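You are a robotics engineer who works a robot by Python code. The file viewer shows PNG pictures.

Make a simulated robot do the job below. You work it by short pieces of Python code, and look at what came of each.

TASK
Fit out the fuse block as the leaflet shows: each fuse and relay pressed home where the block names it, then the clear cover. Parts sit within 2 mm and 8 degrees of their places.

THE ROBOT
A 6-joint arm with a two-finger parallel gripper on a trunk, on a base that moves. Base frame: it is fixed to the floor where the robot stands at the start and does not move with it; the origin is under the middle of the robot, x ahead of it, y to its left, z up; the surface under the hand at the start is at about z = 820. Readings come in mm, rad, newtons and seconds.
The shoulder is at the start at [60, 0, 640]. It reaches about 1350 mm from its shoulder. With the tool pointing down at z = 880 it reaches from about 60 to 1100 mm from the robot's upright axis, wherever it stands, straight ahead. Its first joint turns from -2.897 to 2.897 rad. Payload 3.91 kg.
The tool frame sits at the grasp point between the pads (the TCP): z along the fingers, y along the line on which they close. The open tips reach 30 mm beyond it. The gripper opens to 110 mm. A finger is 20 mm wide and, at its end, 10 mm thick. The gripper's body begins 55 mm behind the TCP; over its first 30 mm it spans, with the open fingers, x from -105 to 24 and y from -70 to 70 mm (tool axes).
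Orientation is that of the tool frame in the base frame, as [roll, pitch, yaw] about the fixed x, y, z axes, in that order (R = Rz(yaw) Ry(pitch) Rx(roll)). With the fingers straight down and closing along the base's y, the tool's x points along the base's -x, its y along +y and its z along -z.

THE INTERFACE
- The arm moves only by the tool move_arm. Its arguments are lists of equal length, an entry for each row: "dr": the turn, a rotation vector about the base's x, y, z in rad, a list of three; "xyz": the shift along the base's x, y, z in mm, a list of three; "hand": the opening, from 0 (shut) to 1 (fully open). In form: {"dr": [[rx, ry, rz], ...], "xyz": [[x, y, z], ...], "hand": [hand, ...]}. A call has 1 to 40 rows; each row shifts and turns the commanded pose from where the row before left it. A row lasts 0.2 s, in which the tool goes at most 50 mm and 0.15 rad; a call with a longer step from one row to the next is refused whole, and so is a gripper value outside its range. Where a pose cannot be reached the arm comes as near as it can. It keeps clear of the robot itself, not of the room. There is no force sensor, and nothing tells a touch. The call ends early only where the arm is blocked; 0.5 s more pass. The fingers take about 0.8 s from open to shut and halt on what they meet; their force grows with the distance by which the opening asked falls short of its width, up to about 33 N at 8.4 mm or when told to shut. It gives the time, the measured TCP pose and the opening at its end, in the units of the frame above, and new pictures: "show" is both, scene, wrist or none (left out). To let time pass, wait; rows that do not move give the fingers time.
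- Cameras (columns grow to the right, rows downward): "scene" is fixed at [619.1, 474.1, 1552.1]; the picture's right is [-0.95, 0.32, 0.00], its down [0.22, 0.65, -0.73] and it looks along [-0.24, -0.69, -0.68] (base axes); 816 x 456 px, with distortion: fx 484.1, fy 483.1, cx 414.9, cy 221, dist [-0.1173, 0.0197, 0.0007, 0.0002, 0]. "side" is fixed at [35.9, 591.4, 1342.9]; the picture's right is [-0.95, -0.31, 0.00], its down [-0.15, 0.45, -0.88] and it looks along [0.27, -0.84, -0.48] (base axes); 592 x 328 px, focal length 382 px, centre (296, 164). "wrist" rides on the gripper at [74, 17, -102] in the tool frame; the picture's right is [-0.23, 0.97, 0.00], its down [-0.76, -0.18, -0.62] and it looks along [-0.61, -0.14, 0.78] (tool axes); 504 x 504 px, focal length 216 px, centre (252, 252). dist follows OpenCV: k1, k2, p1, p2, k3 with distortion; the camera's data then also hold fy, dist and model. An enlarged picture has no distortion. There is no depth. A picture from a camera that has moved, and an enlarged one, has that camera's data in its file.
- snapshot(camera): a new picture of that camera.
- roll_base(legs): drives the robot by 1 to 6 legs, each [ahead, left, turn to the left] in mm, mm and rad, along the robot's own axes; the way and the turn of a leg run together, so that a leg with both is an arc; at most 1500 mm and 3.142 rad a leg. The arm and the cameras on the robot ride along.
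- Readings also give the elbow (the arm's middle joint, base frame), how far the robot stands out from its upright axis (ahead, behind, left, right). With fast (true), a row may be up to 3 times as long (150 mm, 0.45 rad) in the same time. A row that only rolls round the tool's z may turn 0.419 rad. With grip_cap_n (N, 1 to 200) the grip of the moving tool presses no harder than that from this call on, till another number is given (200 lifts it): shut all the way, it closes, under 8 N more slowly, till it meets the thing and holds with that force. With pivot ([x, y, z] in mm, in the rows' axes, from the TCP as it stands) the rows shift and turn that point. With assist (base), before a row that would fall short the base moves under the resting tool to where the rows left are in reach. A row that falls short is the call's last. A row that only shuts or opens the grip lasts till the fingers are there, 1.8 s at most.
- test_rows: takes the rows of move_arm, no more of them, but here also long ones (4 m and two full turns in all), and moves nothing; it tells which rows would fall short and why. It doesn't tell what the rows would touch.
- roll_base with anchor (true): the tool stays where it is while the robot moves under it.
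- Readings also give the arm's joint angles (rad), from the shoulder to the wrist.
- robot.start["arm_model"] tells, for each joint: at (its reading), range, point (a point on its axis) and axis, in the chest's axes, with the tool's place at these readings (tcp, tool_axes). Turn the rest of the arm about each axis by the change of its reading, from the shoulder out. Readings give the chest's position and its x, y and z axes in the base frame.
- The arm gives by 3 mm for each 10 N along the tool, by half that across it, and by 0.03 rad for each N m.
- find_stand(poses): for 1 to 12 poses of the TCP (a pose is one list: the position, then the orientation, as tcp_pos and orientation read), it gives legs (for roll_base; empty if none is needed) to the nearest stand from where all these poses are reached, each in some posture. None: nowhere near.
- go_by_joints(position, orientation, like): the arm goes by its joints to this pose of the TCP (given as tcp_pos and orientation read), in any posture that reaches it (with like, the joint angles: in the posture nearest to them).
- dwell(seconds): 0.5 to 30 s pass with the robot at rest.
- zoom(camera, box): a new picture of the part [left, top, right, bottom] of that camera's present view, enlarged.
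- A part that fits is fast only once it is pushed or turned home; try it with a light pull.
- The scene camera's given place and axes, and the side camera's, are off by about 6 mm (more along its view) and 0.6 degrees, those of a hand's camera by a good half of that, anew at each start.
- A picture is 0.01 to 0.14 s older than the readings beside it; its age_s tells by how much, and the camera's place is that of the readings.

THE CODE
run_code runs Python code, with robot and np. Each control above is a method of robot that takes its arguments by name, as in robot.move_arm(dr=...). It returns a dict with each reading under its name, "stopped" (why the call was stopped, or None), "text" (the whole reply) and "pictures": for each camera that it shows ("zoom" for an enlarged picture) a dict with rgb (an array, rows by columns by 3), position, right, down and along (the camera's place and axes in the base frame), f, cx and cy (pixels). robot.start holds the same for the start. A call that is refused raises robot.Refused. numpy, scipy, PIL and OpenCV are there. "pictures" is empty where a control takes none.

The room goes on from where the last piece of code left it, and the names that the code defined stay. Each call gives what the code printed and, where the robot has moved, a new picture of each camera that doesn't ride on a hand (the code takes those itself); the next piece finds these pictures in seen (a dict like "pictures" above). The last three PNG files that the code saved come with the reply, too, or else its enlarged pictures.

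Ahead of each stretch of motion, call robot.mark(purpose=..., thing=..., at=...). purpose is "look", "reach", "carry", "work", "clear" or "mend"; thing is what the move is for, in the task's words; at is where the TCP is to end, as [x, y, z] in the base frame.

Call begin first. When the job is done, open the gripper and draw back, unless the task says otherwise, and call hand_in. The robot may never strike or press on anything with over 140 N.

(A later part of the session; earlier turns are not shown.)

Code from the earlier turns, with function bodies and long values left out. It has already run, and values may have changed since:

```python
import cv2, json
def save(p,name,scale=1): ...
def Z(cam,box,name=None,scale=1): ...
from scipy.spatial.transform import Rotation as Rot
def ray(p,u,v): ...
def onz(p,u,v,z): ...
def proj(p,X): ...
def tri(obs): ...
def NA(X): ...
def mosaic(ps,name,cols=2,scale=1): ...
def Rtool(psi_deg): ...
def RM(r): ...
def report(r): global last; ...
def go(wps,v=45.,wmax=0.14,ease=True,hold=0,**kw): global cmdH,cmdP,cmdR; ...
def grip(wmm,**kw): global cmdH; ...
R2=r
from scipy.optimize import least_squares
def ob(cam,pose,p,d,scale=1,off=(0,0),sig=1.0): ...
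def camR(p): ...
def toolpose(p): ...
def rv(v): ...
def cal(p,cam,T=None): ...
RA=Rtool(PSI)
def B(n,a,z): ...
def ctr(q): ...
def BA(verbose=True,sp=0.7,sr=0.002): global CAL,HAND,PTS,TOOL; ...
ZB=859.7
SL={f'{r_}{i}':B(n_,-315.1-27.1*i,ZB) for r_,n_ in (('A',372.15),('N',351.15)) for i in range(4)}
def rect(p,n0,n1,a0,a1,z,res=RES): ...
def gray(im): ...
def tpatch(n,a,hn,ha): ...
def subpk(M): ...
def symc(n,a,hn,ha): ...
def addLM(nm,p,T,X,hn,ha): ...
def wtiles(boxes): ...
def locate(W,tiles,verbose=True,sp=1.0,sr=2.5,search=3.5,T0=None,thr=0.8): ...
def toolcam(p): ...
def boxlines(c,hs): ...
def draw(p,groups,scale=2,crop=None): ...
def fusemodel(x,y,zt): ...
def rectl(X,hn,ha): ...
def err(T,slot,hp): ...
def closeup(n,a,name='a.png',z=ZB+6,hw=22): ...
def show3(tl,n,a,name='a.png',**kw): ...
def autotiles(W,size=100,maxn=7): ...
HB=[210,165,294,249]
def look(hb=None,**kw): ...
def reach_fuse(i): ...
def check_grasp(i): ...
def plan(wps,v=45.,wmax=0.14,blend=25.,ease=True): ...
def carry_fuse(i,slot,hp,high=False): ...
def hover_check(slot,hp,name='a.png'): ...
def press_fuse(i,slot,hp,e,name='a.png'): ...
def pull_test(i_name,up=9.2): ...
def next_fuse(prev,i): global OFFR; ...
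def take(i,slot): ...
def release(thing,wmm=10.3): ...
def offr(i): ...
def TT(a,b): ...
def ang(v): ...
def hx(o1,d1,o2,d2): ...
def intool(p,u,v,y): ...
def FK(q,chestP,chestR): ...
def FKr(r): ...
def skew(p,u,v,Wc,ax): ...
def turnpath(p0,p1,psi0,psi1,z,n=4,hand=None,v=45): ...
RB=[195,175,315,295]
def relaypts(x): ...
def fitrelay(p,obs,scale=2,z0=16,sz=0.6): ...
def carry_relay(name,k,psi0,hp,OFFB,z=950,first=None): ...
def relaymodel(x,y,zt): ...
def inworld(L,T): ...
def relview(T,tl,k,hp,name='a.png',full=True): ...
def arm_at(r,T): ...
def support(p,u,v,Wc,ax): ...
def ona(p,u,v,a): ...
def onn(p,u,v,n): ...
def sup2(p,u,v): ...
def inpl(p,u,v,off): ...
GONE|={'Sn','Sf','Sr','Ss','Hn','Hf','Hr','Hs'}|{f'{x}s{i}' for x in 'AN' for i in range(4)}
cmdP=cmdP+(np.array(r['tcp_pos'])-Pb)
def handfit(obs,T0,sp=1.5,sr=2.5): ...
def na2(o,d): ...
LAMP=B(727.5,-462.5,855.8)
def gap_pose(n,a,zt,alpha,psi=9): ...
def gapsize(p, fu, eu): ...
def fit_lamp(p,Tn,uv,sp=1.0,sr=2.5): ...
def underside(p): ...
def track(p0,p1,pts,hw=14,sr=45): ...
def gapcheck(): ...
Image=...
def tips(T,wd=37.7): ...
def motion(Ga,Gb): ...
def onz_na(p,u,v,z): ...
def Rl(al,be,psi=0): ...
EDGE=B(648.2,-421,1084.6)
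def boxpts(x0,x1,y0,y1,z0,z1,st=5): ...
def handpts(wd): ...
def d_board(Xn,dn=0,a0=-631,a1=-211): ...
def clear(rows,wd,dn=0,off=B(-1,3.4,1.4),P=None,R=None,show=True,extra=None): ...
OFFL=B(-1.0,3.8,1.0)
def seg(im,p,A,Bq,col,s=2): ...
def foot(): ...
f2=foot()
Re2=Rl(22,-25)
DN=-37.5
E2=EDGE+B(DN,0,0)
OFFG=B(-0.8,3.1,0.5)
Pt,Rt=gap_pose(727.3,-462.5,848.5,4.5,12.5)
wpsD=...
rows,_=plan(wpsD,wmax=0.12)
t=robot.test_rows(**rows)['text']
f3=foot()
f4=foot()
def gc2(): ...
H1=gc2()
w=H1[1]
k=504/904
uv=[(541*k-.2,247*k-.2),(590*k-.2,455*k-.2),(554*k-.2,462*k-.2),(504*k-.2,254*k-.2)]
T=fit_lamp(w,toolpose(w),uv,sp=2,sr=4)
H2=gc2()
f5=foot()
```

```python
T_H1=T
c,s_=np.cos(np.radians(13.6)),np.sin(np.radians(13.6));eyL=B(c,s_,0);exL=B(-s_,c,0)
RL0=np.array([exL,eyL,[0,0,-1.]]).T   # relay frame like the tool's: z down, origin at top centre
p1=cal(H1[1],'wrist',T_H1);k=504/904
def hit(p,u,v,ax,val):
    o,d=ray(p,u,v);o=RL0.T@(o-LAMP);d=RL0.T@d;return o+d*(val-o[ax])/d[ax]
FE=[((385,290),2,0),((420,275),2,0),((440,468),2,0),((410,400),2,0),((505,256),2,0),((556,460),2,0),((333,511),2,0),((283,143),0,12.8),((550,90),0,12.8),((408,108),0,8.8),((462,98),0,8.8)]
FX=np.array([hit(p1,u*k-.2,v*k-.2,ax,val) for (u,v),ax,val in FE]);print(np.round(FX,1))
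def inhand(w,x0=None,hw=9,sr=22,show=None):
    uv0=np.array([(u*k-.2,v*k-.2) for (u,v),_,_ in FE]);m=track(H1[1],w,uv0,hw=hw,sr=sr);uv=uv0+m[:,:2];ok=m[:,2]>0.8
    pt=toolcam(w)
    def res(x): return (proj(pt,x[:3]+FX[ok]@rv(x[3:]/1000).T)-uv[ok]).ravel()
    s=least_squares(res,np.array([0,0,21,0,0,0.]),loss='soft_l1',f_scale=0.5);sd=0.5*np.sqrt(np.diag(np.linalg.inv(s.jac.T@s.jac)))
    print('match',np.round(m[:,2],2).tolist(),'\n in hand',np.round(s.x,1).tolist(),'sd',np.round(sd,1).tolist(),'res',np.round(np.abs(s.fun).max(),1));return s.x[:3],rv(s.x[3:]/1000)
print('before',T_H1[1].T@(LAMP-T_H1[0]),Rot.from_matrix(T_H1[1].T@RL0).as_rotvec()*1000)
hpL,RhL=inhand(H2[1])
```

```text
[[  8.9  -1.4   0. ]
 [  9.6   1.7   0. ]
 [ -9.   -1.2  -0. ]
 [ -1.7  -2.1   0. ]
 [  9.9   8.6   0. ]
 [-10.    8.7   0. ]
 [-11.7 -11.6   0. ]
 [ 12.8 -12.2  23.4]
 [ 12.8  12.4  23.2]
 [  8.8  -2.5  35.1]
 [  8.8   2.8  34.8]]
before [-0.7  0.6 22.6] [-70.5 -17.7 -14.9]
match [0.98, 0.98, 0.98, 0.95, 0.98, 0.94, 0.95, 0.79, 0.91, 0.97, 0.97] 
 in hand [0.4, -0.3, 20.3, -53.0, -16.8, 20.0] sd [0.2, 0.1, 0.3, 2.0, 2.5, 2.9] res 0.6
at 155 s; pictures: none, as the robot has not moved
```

```python
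Rh0=rv(np.array([-45,-14,0])/1000.);Rb=RA@Rh0.T
OFFB=B(-1.6,2.2,1.3)
tipT=hpL+Rh0@np.array([0,0,35.3])
tgt=SL['L']+B(0,0,4.5)-Rb@tipT-OFFB;print(NA(tgt))
wpsR=[(cmdP+B(-1,0,16),None,None,14),(B(722,-465,960),Rl(3.5,0,11),None,38),(B(700,-466,1100),Rl(3,0,7),None,48),(B(665,-467,1165),Rl(3,0,5),None,40),(B(590,-468,1172),Rl(2.7,0,3),None,42),(B(470,-470,1085),Rl(2.6,0,1),None,48),(tgt+B(22,0,80),Rb,None,48),(tgt+B(0,0,36),Rb,None,30),(tgt+B(0,0,10),Rb,None,16),(tgt,Rb,None,8)]
rows,_=plan(wpsR);t=robot.test_rows(**rows)['text'];print(len(rows['dr']),t)
clear(rows,25,dn=DN,off=OFFG,extra={'relay':boxpts(-13,13,-15,15,20,56,3)});assert 'every row' in t
robot.mark(purpose='carry',thing='LAMP relay',at=(SL['L']+[0,0,45]).tolist())
r=go(wpsR,hold=2)
w=Z('wrist',[200,185,310,295]);hpL,RhL=inhand(w)
T,tl=look(RB);err(T,SL['L'],hpL+RhL@np.array([0,0,35.3]))
show3(w,362,-470,z=ZB+15,hw=26);print('relay rot in world',Rot.from_matrix(T[1]@RhL@RA.T).as_rotvec()*1000)
```

```text
[ 364.8 -472.9  918.5]
21 every row is in reach
0 [ 730. -463.  883.] wrist [ 746. -463. 1087.] J5 75 forearm 47.4 {'body': 5, 'copper': 6, 'cam': 35, 'neck': 15, 'f+': 41, 'f-': 79, 'relay': 57}
1 [ 728. -462.  905.] wrist [ 744. -462. 1109.] J5 77 forearm 62.2 {'body': 8, 'copper': 9, 'cam': 37, 'neck': 18, 'f+': 43, 'f-': 81, 'relay': 59}
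2 [ 724. -462.  942.] wrist [ 737. -462. 1146.] J5 80 forearm 88.8 {'body': 14, 'copper': 16, 'cam': 42, 'neck': 24, 'f+': 48, 'f-': 86, 'relay': 64}
3 [ 718. -462.  983.] wrist [ 730. -462. 1188.] J5 84 forearm 120.5 {'body': 20, 'copper': 25, 'cam': 47, 'neck': 32, 'f+': 55, 'f-': 92, 'relay': 70}
4 [ 710. -462. 1030.] wrist [ 722. -462. 1235.] J5 89 forearm 157.3 {'body': 28, 'copper': 35, 'cam': 53, 'neck': 40, 'f+': 62, 'f-': 73, 'relay': 77}
5 [ 703. -463. 1077.] wrist [ 714. -463. 1281.] J5 93 forearm 194.9 {'body': 36, 'copper': 45, 'cam': 60, 'neck': 48, 'f+': 70, 'f-': 63, 'relay': 77}
6 [ 690. -463. 1117.] wrist [ 701. -463. 1322.] J5 98 forearm 228.2 {'body': 50, 'copper': 60, 'cam': 71, 'neck': 61, 'f+': 83, 'f-': 49, 'relay': 59}
7 [ 672. -464. 1152.] wrist [ 682. -464. 1357.] J5 101 forearm 257.6 {'body': 69, 'copper': 80, 'cam': 89, 'neck': 79, 'f+': 79, 'f-': 50, 'relay': 42}
8 [ 639. -464. 1168.] wrist [ 650. -464. 1373.] J5 103 forearm 275.7 {'body': 101, 'copper': 115, 'cam': 120, 'neck': 112, 'f+': 65, 'f-': 54, 'relay': 29}
9 [ 598. -465. 1172.] wrist [ 608. -465. 1376.] J5 103 forearm 286.3 {'body': 140, 'copper': 120, 'cam': 160, 'neck': 153, 'f+': 55, 'f-': 62, 'relay': 29}
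10 [ 559. -465. 1151.] wrist [ 569. -465. 1356.] J5 101 forearm 273.0 {'body': 118, 'copper': 99, 'cam': 151, 'neck': 168, 'f+': 42, 'f-': 73, 'relay': 36}
11 [ 521. -466. 1123.] wrist [ 531. -466. 1328.] J5 99 forearm 254.7 {'body': 94, 'copper': 85, 'cam': 131, 'neck': 146, 'f+': 57, 'f-': 92, 'relay': 55}
12 [ 483. -467. 1095.] wrist [ 492. -467. 1300.] J5 97 forearm 244.3 {'body': 91, 'copper': 96, 'cam': 126, 'neck': 138, 'f+': 76, 'f-': 111, 'relay': 75}
13 [ 448. -468. 1064.] wrist [ 458. -468. 1269.] J5 94 forearm 237.5 {'body': 103, 'copper': 111, 'cam': 132, 'neck': 140, 'f+': 91, 'f-': 125, 'relay': 89}
14 [ 416. -469. 1030.] wrist [ 425. -471. 1235.] J5 92 forearm 236.8 {'body': 115, 'copper': 122, 'cam': 143, 'neck': 151, 'f+': 102, 'f-': 136, 'relay': 100}
15 [ 385. -470.  996.] wrist [ 394. -473. 1201.] J5 90 forearm 244.0 {'body': 125, 'copper': 133, 'cam': 153, 'neck': 161, 'f+': 112, 'f-': 147, 'relay': 110}
16 [ 372. -470.  970.] wrist [ 381. -473. 1175.] J5 88 forearm 242.2 {'body': 123, 'copper': 131, 'cam': 151, 'neck': 159, 'f+': 110, 'f-': 145, 'relay': 108}
17 [ 364. -470.  948.] wrist [ 373. -473. 1153.] J5 86 forearm 237.8 {'body': 119, 'copper': 127, 'cam': 147, 'neck': 154, 'f+': 106, 'f-': 140, 'relay': 104}
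18 [ 364. -470.  933.] wrist [ 373. -473. 1137.] J5 84 forearm 229.9 {'body': 111, 'copper': 119, 'cam': 139, 'neck': 146, 'f+': 98, 'f-': 132, 'relay': 96}
19 [ 364. -470.  923.] wrist [ 373. -473. 1128.] J5 83 forearm 225.1 {'body': 106, 'copper': 114, 'cam': 134, 'neck': 142, 'f+': 93, 'f-': 128, 'relay': 91}
20 [ 364. -470.  919.] wrist [ 373. -473. 1124.] J5 83 forearm 223.1 {'body': 104, 'copper': 112, 'cam': 132, 'neck': 140, 'f+': 91, 'f-': 126, 'relay': 90}
t 161.0 tcp [229.3, -545.1, 918.0] err [-1.2  5.9 -0.5] rot mrad [-4.7 -2.3  1.4] w 24.8 
match [0.98, 0.97, 0.99, 0.94, 0.98, 0.99, 0.7, 0.53, 0.76, 0.77, 0.89] 
 in hand [0.3, -0.3, 20.5, -46.6, -17.3, 16.7] sd [0.2, 0.1, 0.4, 2.8, 2.9, 3.6] res 0.4
loc: 16 marks ['Al2', 'Al3', 'Lb', 'Ll', 'Nl2', 'Nl3', 'Sb', 'Sl'] rms 1.11 d [ 0.7 -0.2  0.5 -2.9 -0.6  0.6] sd [0.17, 0.22, 0.24, 3.24, 2.53, 0.95]
  tool [362.24, -469.47, 918.51] rot [19.2 38.6  4. ] true-cmd [-2.6  3.4  0. ]
  slot - tip (n,a,z): [0.8, -0.67, -3.06]
relay rot in world [ -9.8  -1.9 -12.6]
at 161 s; pictures: scene, side, a.png
```

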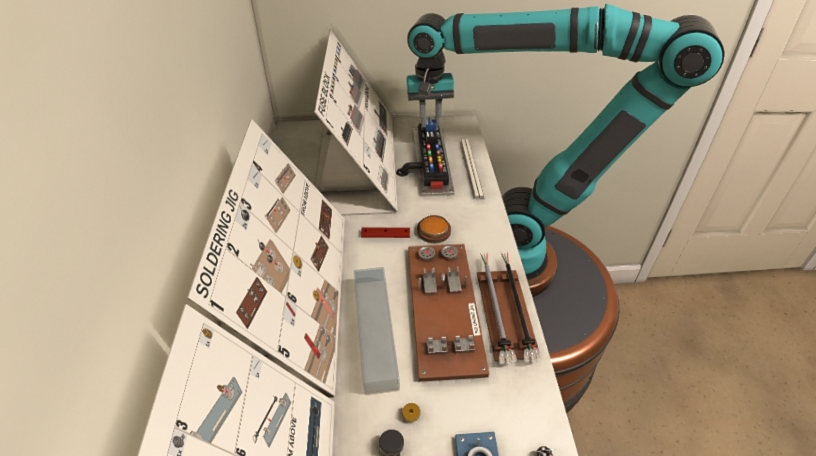

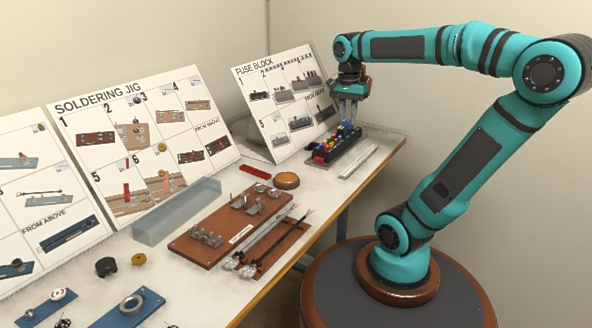

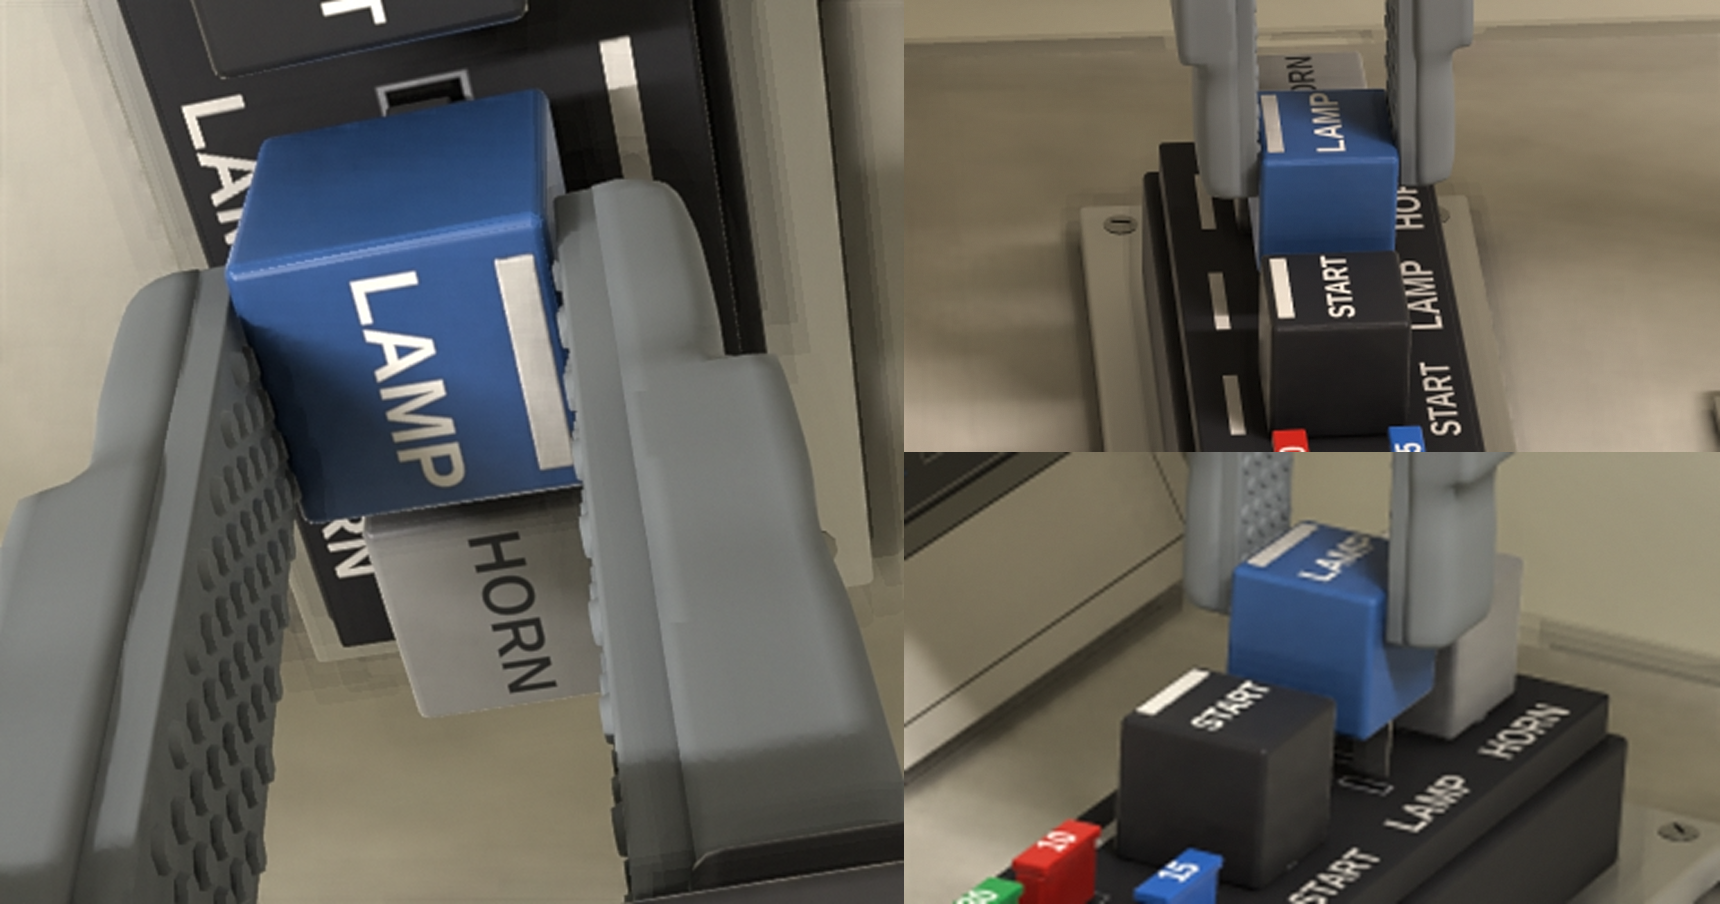

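```python
go([(cmdP+B(1.0,-0.8,-1.2),None,None,3)],ease=False,hold=1)
w=Z('wrist',[200,185,310,295]);hpL,RhL=inhand(w)
T,tl=look(RB);e=err(T,SL['L'],hpL+RhL@np.array([0,0,35.3]))
def relview2(T,w,full=True):
    Tr=(T[0]+T[1]@hpL,T[1]@RhL);L=inworld(relaymodel(0,0,0)[:(None if full else 12)],Tr);ps=closeup(362,-470,z=ZB+15,hw=22)
    a_=cv2.resize(draw(w,[(cal(w,'wrist',T),L,(255,255,0))],3,(130,0,390,260)),(904,904))
    b_=np.vstack([cv2.resize(draw(p,[(cal(p,c),L,(255,255,0))],2),(816,452),interpolation=cv2.INTER_AREA) for p,c in zip(ps,('scene','side'))])
    Image.fromarray(np.hstack([a_,b_])).save('a.png')
relview2(T,w);save(Z('wrist',[225,180,285,240]),'b.png',2)
```

```text
t 161.6 tcp [230.4, -548.0, 915.8] err [-0.8  4.  -1.5] rot mrad [-4.7 -2.3  1.4] w 24.8 
match [0.98, 0.97, 0.99, 0.95, 0.98, 0.99, 0.82, 0.54, 0.76, 0.75, 0.78] 
 in hand [-0.7, -0.5, 21.9, -29.0, -48.1, 11.0] sd [0.7, 0.1, 1.1, 22.3, 19.8, 5.5] res 24.9
loc: 17 marks ['Al2', 'Al3', 'Lb', 'Ll', 'Nl2', 'Nl3', 'Sb', 'Sl'] rms 1.11 d [ 0.8 -0.2 -0.1 -2.8 -0.7  2.3] sd [0.17, 0.2, 0.2, 2.94, 2.56, 0.93]
  tool [363.94, -470.65, 916.94] rot [19.2 38.4  4.2] true-cmd [-1.9  3.  -0.3]
  slot - tip (n,a,z): [-0.05, 2.55, -0.08]
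at 162 s; pictures: scene, side, a.png, b.png
```

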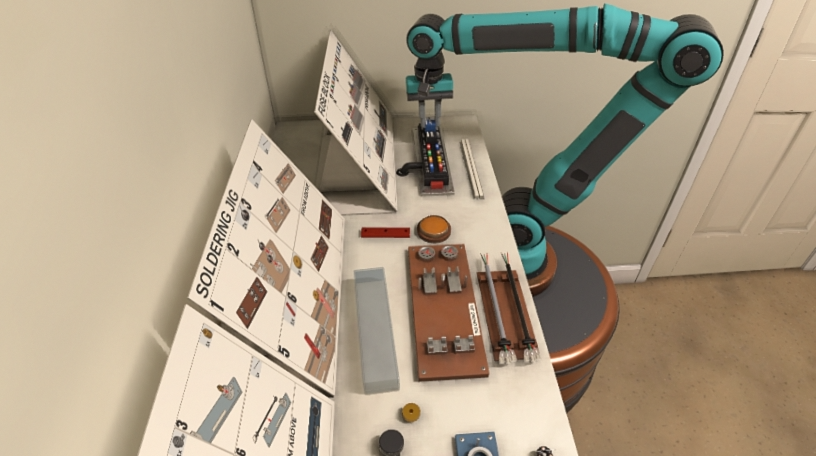

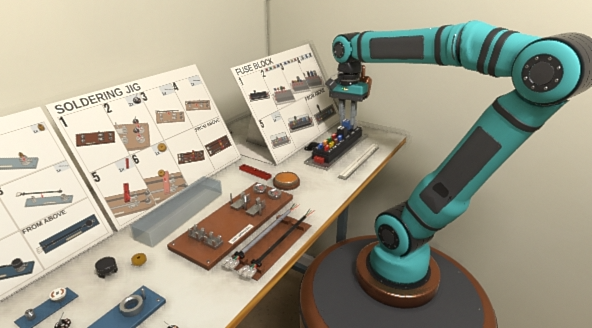

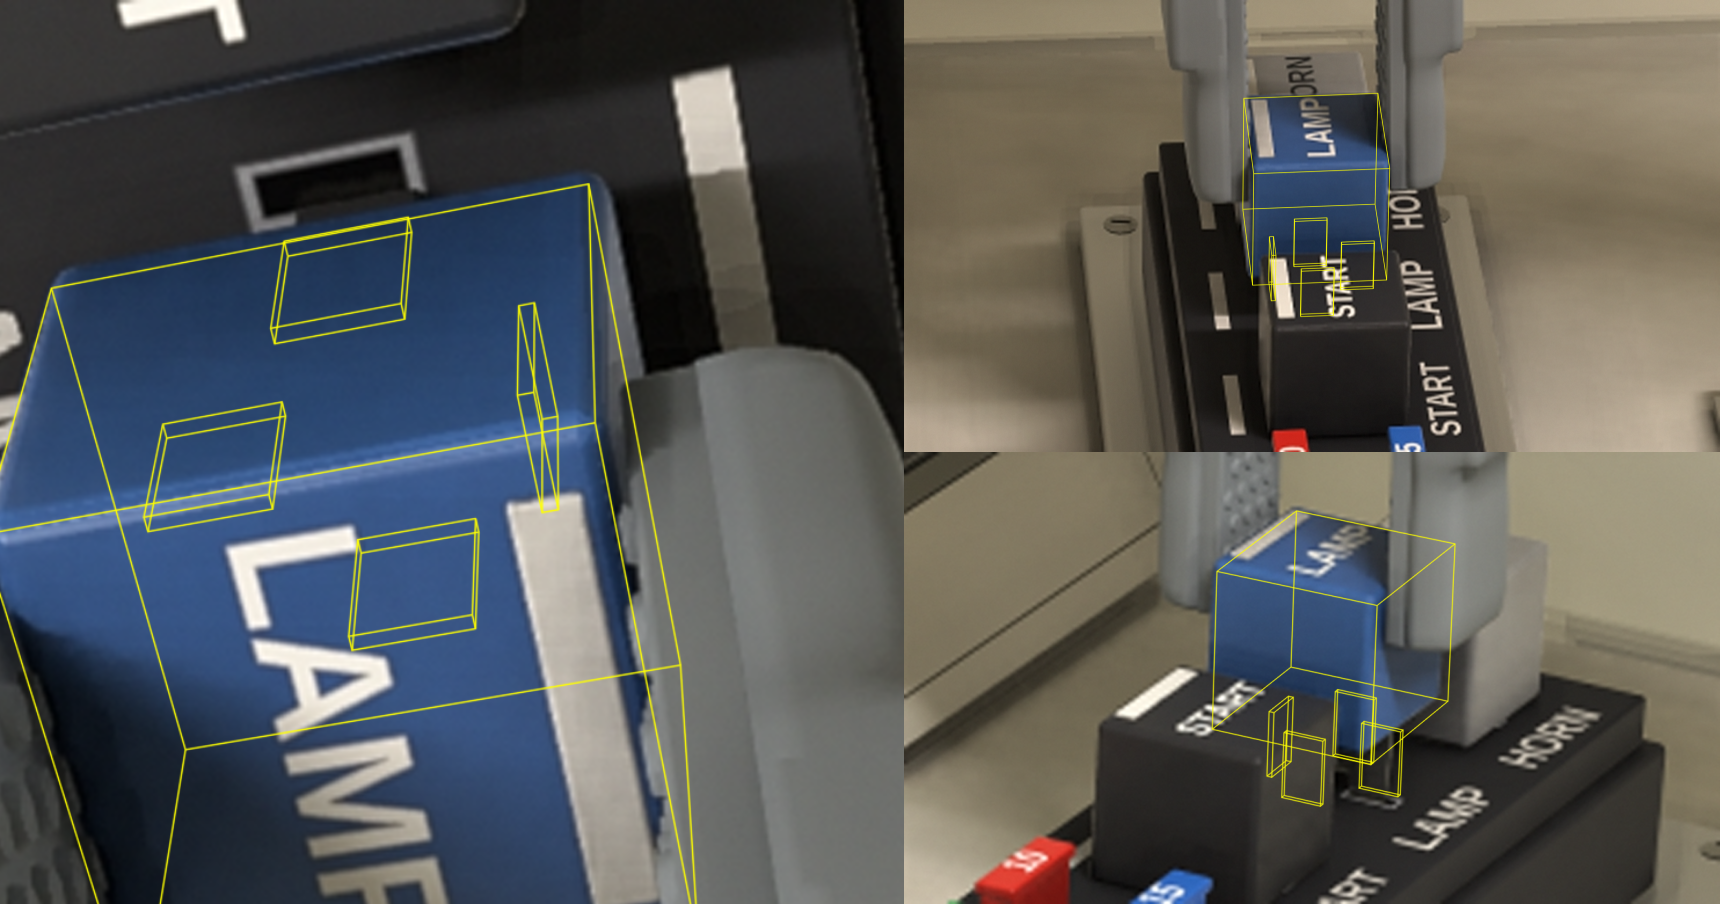

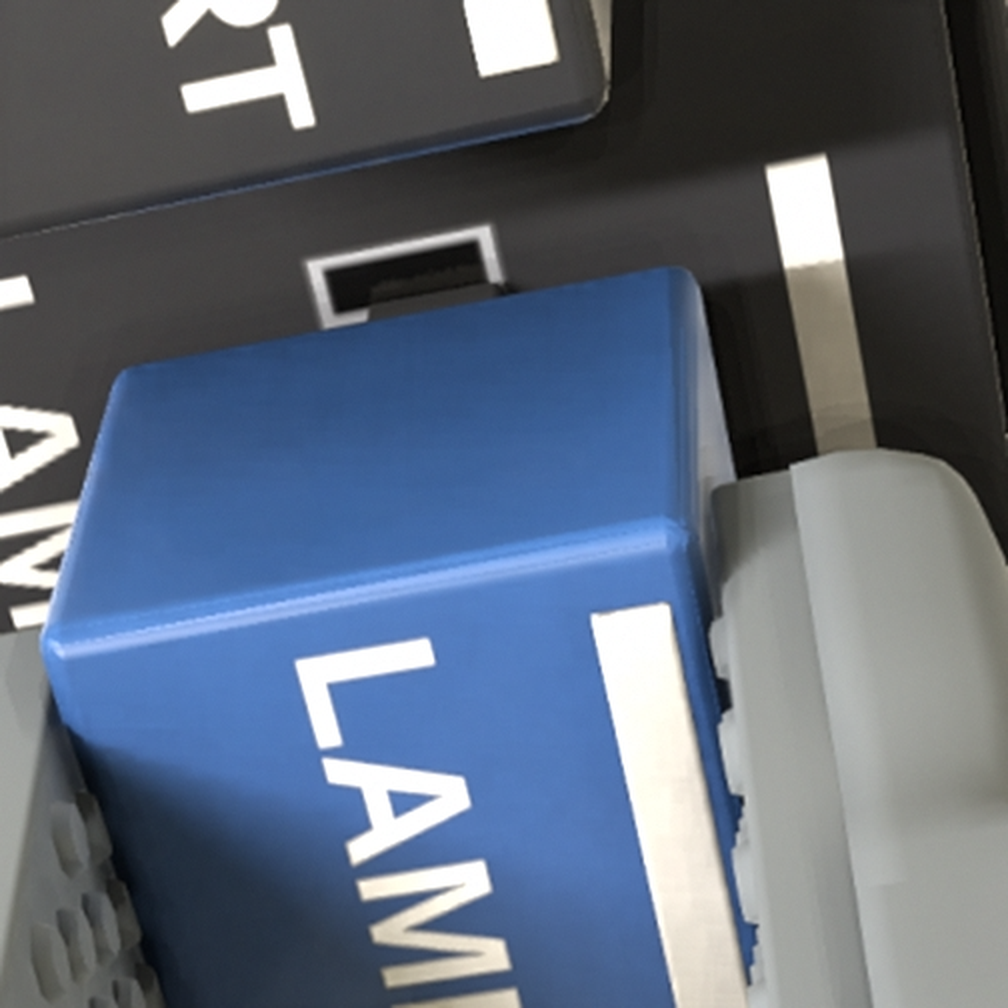

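```python
hpL=np.array([0.35,-0.3,20.45]);RhL=rv(np.array([-50,-17,8])/1000.)
err(T,SL['L'],hpL+RhL@np.array([0,0,35.3]))
go([(cmdP+B(-0.9,0.4,0),None,None,3)],ease=False,hold=1)
w=Z('wrist',[200,185,310,295])
T,tl=look(RB);e=err(T,SL['L'],hpL+RhL@np.array([0,0,35.3]))
relview2(T,w);save(Z('wrist',[225,180,285,240]),'b.png',2)
```

```text
slot - tip (n,a,z): [-1.04, 0.45, -1.52]
t 162.1 tcp [229.3, -547.5, 917.1] err [-1.2  3.9 -0.2] rot mrad [-4.7 -2.3  1.4] w 24.8 
loc: 16 marks ['Al2', 'Al3', 'Lb', 'Ll', 'Nl2', 'Nl3', 'Sb', 'Sl'] rms 1.11 d [ 0.5 -0.8  0.4 -2.8 -0.7  1.8] sd [0.17, 0.21, 0.24, 3.22, 2.56, 0.99]
  tool [362.7, -470.19, 917.27] rot [18.4 39.4  3.9] true-cmd [-2.2  3.1 -0. ]
  slot - tip (n,a,z): [0.24, 0.05, -1.85]
at 162 s; pictures: scene, side, a.png, b.png
```

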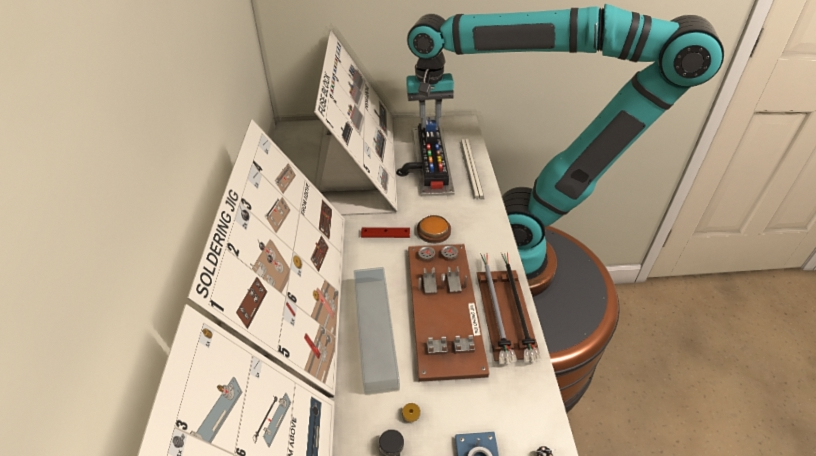

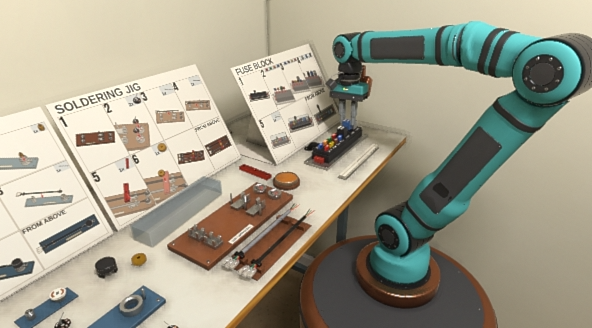

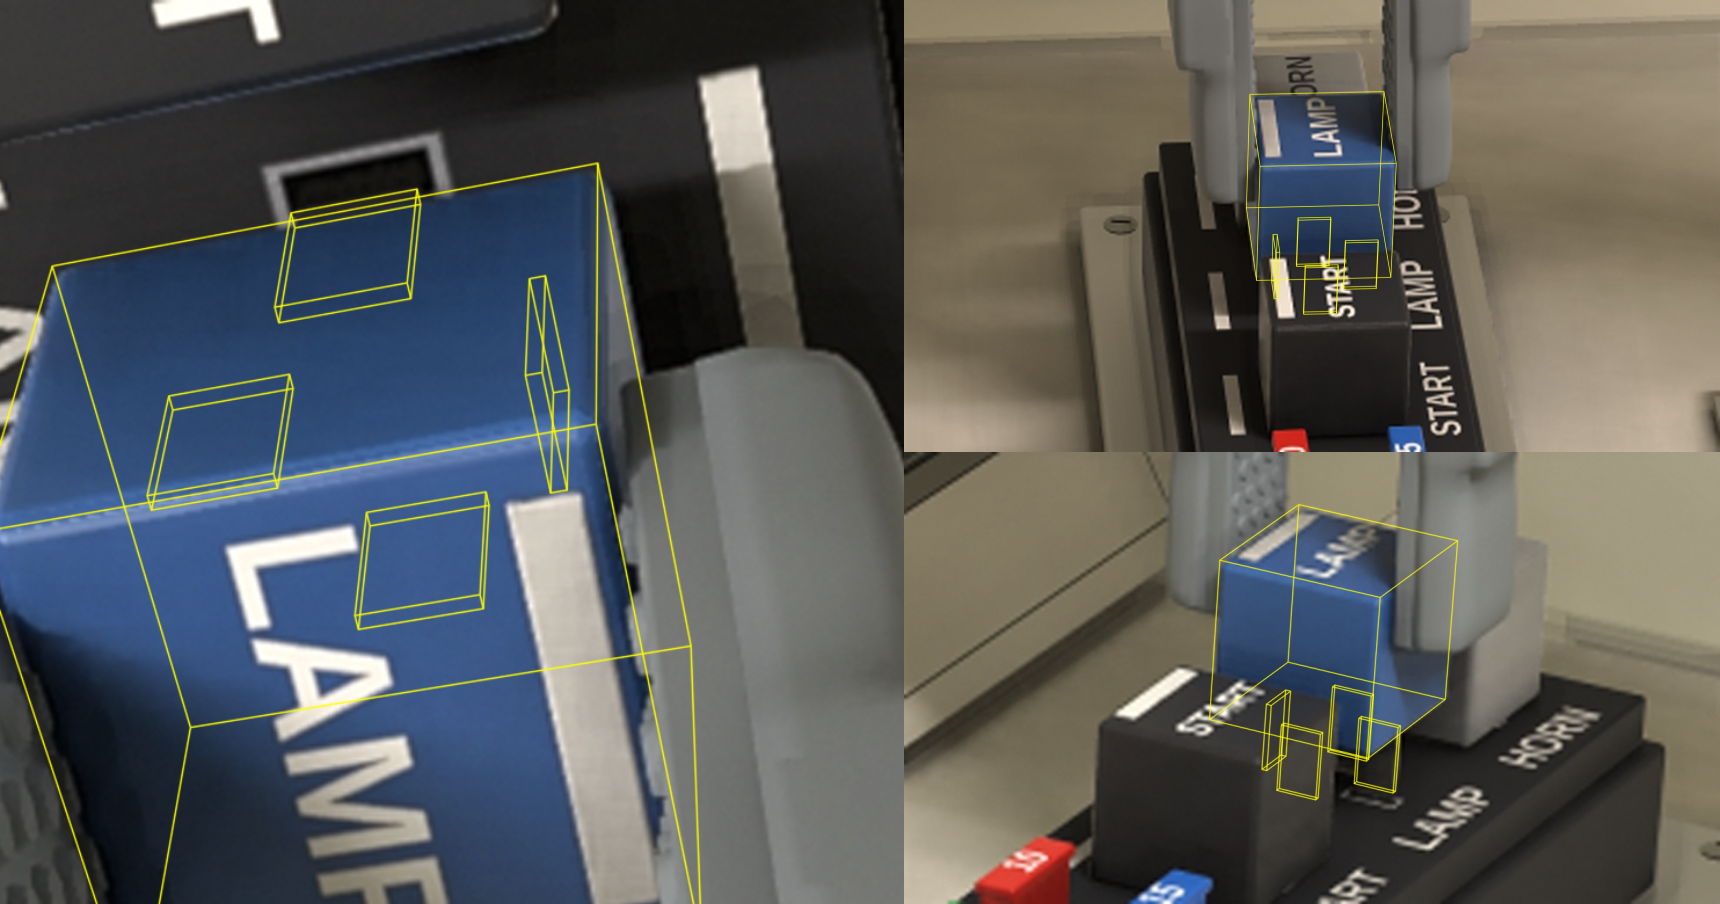

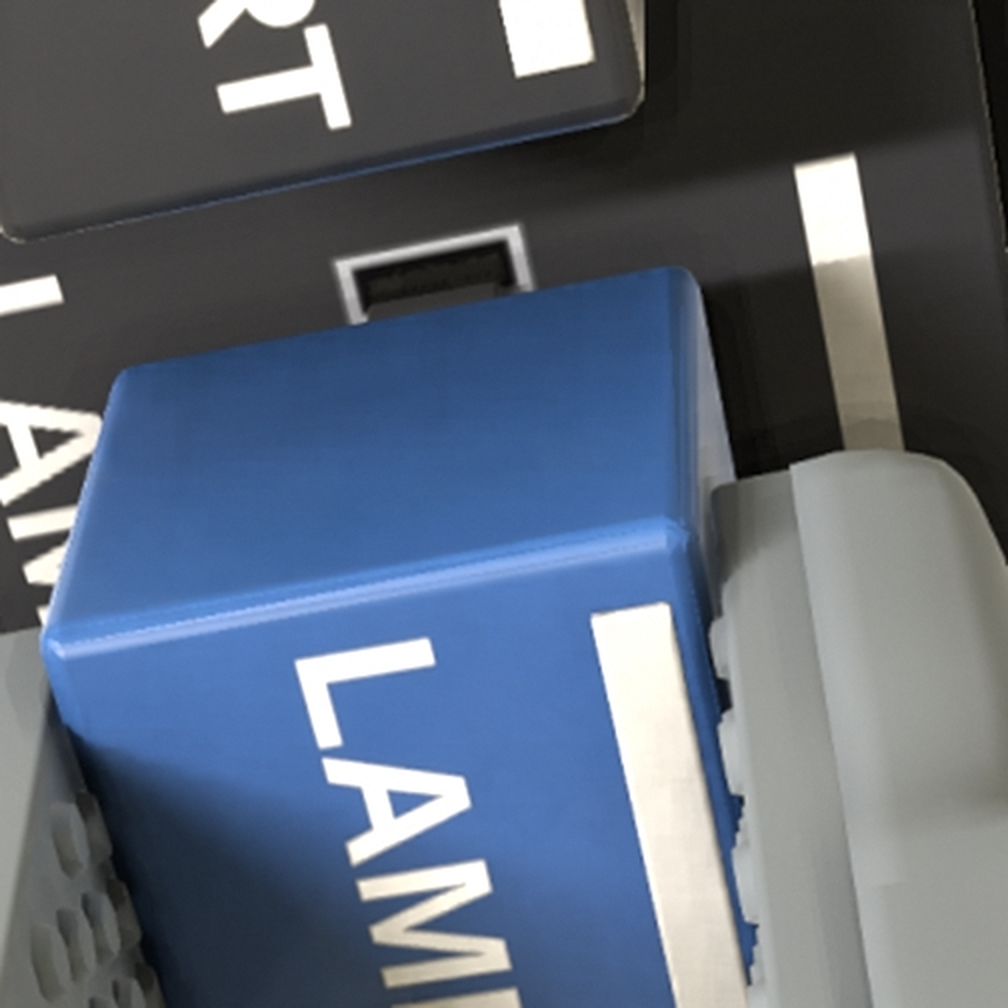

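```python
robot.mark(purpose='work',thing='LAMP relay',at=(SL['L']+[0,0,45.4]).tolist())
z0=T[0][2]
go([(cmdP+B(0,0,-8),None,None,2.7)],ease=False)
T,tl=look(RB);print('sank',z0-T[0][2])
if z0-T[0][2]>4:
    go([(cmdP+B(0,0,-13.2),None,None,3)],ease=False,hold=1)
    T,tl=look(RB)
w=Z('wrist',[200,185,310,295])
FE_keep=FE;h2,R2=inhand(w,sr=8)
err(T,SL['L'],hpL+RhL@np.array([0,0,25.]));err(T,SL['L'],h2+R2@np.array([0,0,25.]))
relview2(T,w,full=False)
```

```text
t 163.0 tcp [229.4, -546.1, 911.9] err [-1.1  5.3  2.6] rot mrad [-4.5 -5.4  3.4] w 24.8 
loc: 15 marks ['Al2', 'Al3', 'Lb', 'Ll', 'Nl2', 'Nl3', 'Sb', 'Sl'] rms 1.10 d [ 0.2 -0.6  0.1 -2.9 -1.1  1.9] sd [0.16, 0.2, 0.24, 3.23, 2.74, 1.07]
  tool [362.81, -469.49, 912.35] rot [20.7 36.5  3.8] true-cmd [-2.1  3.8  3.1]
sank 4.9155172316957305
t 164.3 tcp [229.9, -546.8, 904.5] err [-0.6  4.6  8.4] rot mrad [-3.1 -7.9  3.3] w 24.9 
loc: 16 marks ['Al2', 'Al3', 'Hl', 'Lb', 'Ll', 'Nl2', 'Nl3', 'Sb', 'Sl'] rms 1.11 d [-0.1 -1.1  0.1 -3.3 -1.1  2.3] sd [0.14, 0.14, 0.15, 2.39, 2.72, 0.87]
  tool [363.05, -469.53, 905.29] rot [20.9 32.6  4. ] true-cmd [-1.9  3.7  9.2]
Traceback (most recent call last):
  File "code99", line 9, in <module>
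    FE_keep=FE;h2,R2=inhand(w,sr=8)
                     ~~~~~~^^^^^^^^
  File "code95", line 10, in inhand
    uv0=np.array([(u*k-.2,v*k-.2) for (u,v),_,_ in FE]);m=track(H1[1],w,uv0,hw=hw,sr=sr);uv=uv0+m[:,:2];ok=m[:,2]>0.8
                                                          ~~~~~^^^^^^^^^^^^^^^^^^^^^^^^^
  File "code71", line 16, in track
    x,y,m=subpk(cv2.matchTemplate(g1[y0:v+hw+sr,x0:u+hw+sr],t,cv2.TM_CCOEFF_NORMED));out.append((x0+x+hw-u,y0+y+hw-v,m))
    ^^^^^
TypeError: cannot unpack non-iterable NoneType object
at 164 s; pictures: scene, side, 779_zoom.png, 780_zoom.png, 781_zoom.png
```

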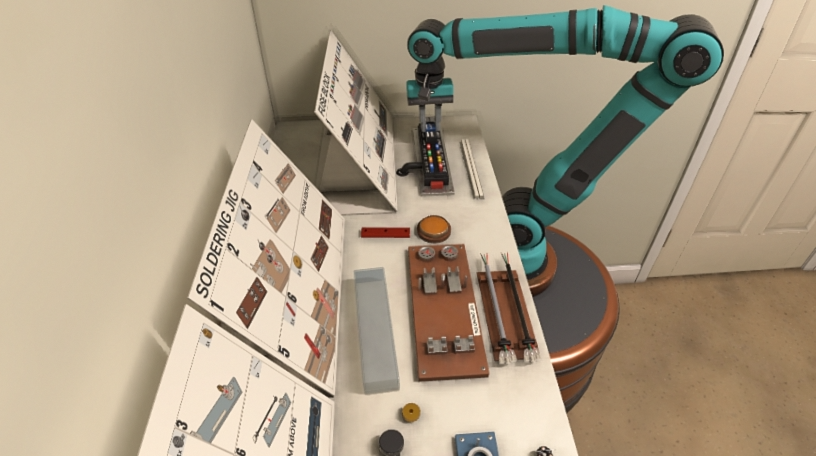

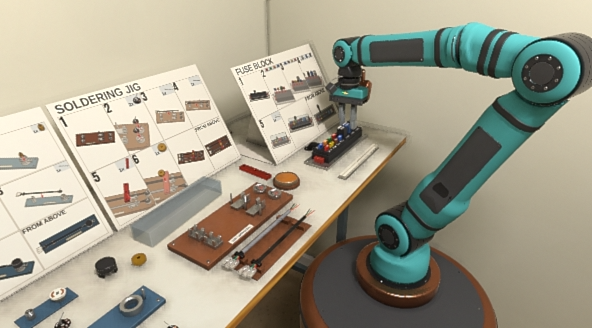

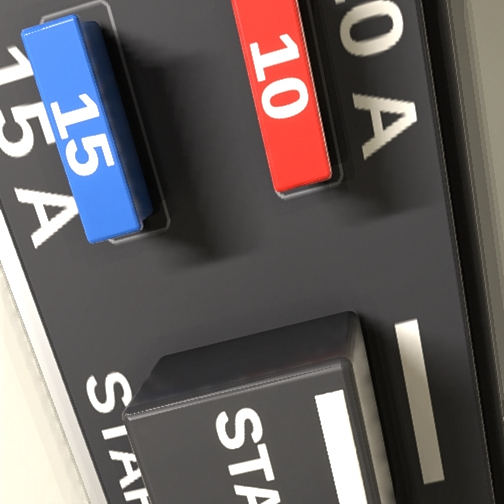

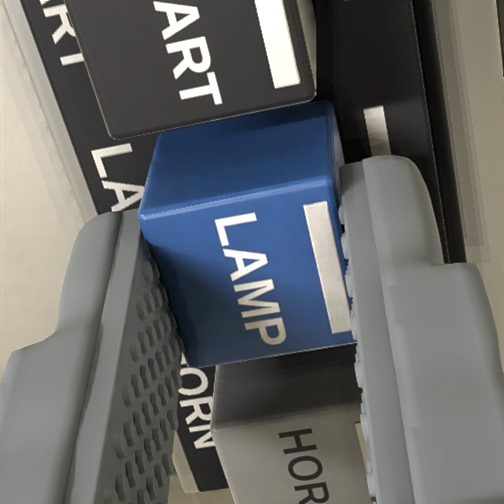

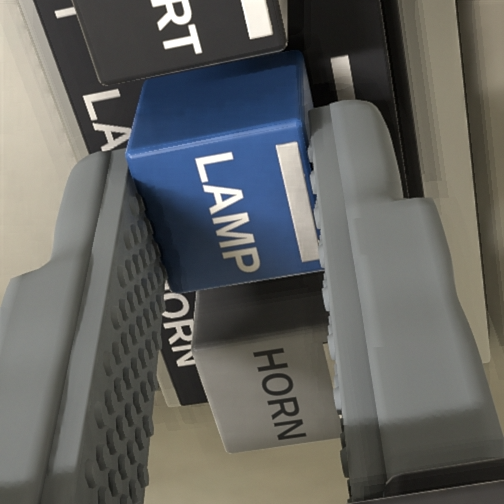

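```python
m=track(H2[1],w,[(375*k,295*k),(410*k,280*k),(430*k,475*k),(400*k,405*k)],hw=12,sr=10);print(m)
err(T,SL['L'],hpL+RhL@np.array([0,0,25.]))
relview2(T,w,full=False)
```

```text
[[0.1 1.2 1. ]
 [0.1 1.  1. ]
 [1.  0.9 1. ]
 [0.8 1.  1. ]]
  slot - tip (n,a,z): [-0.3, -0.89, -0.18]
at 164 s; pictures: a.png
```

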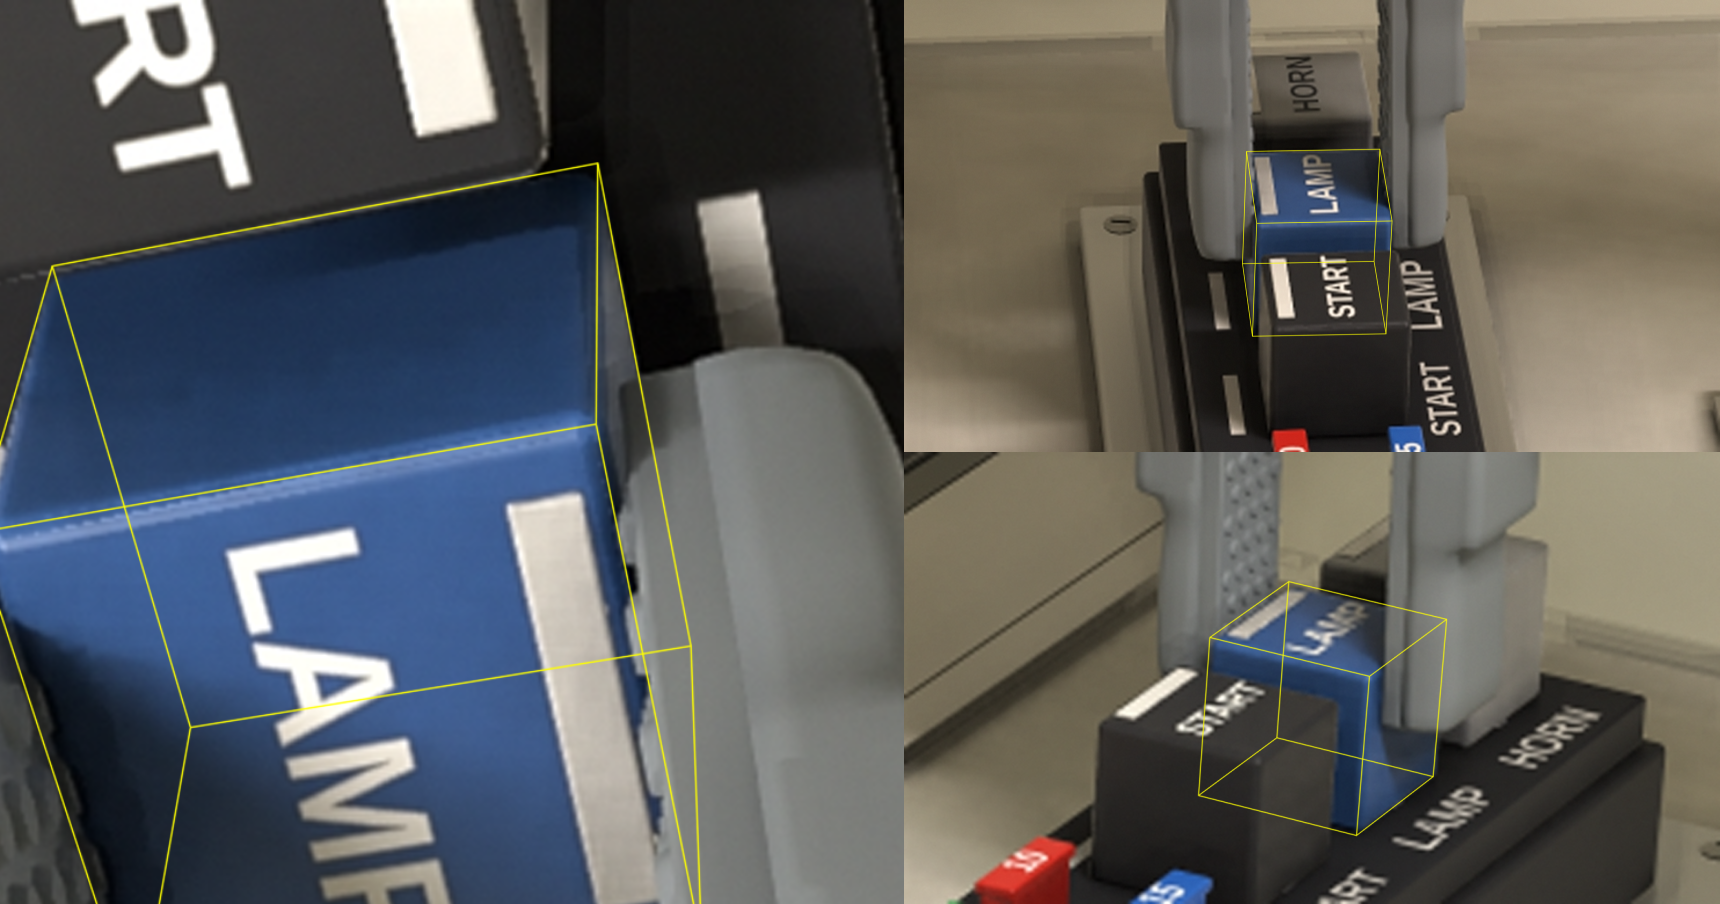

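```python
z1=T[0][2]
pull_test('LAMP',up=11)
T,tl=look(RB);print('rose',T[0][2]-z1)
cs=Z('scene',[315,255,445,405]);cd=Z('side',[115,165,235,255])
cs1=Z('scene',[335,258,405,298]);cs2=Z('scene',[345,360,415,400])
cd1=Z('side',[180,170,235,205]);cd2=Z('side',[120,215,175,252])
save(cs,'a.png',2);save(cd,'b.png',2.5)
Image.fromarray(np.vstack([np.hstack([cv2.resize(p['rgb'],(816,452),interpolation=cv2.INTER_CUBIC) for p in row]) for row in((cs1,cd1),(cs2,cd2))])).save('c.png')
```

```text
t 165.2 tcp [230.1, -547.0, 904.5] err [-0.4  4.4 -2.6] rot mrad [ 1.3 -2.8  3.4] w 24.9 
  rose under the pull by 0.0
loc: 17 marks ['Al2', 'Al3', 'Hl', 'Lb', 'Ll', 'Nl2', 'Nl3', 'Sb', 'Sl'] rms 1.16 d [-0.6  0.6 -0.5 -3.8 -0.4  0.4] sd [0.13, 0.14, 0.15, 2.41, 2.47, 0.79]
  tool [363.3, -469.64, 905.27] rot [23.6 37.1  4.3] true-cmd [-1.6  3.6 -1.8]
rose -0.023541075900993746
at 165 s; pictures: scene, side, a.png, b.png, c.png
```

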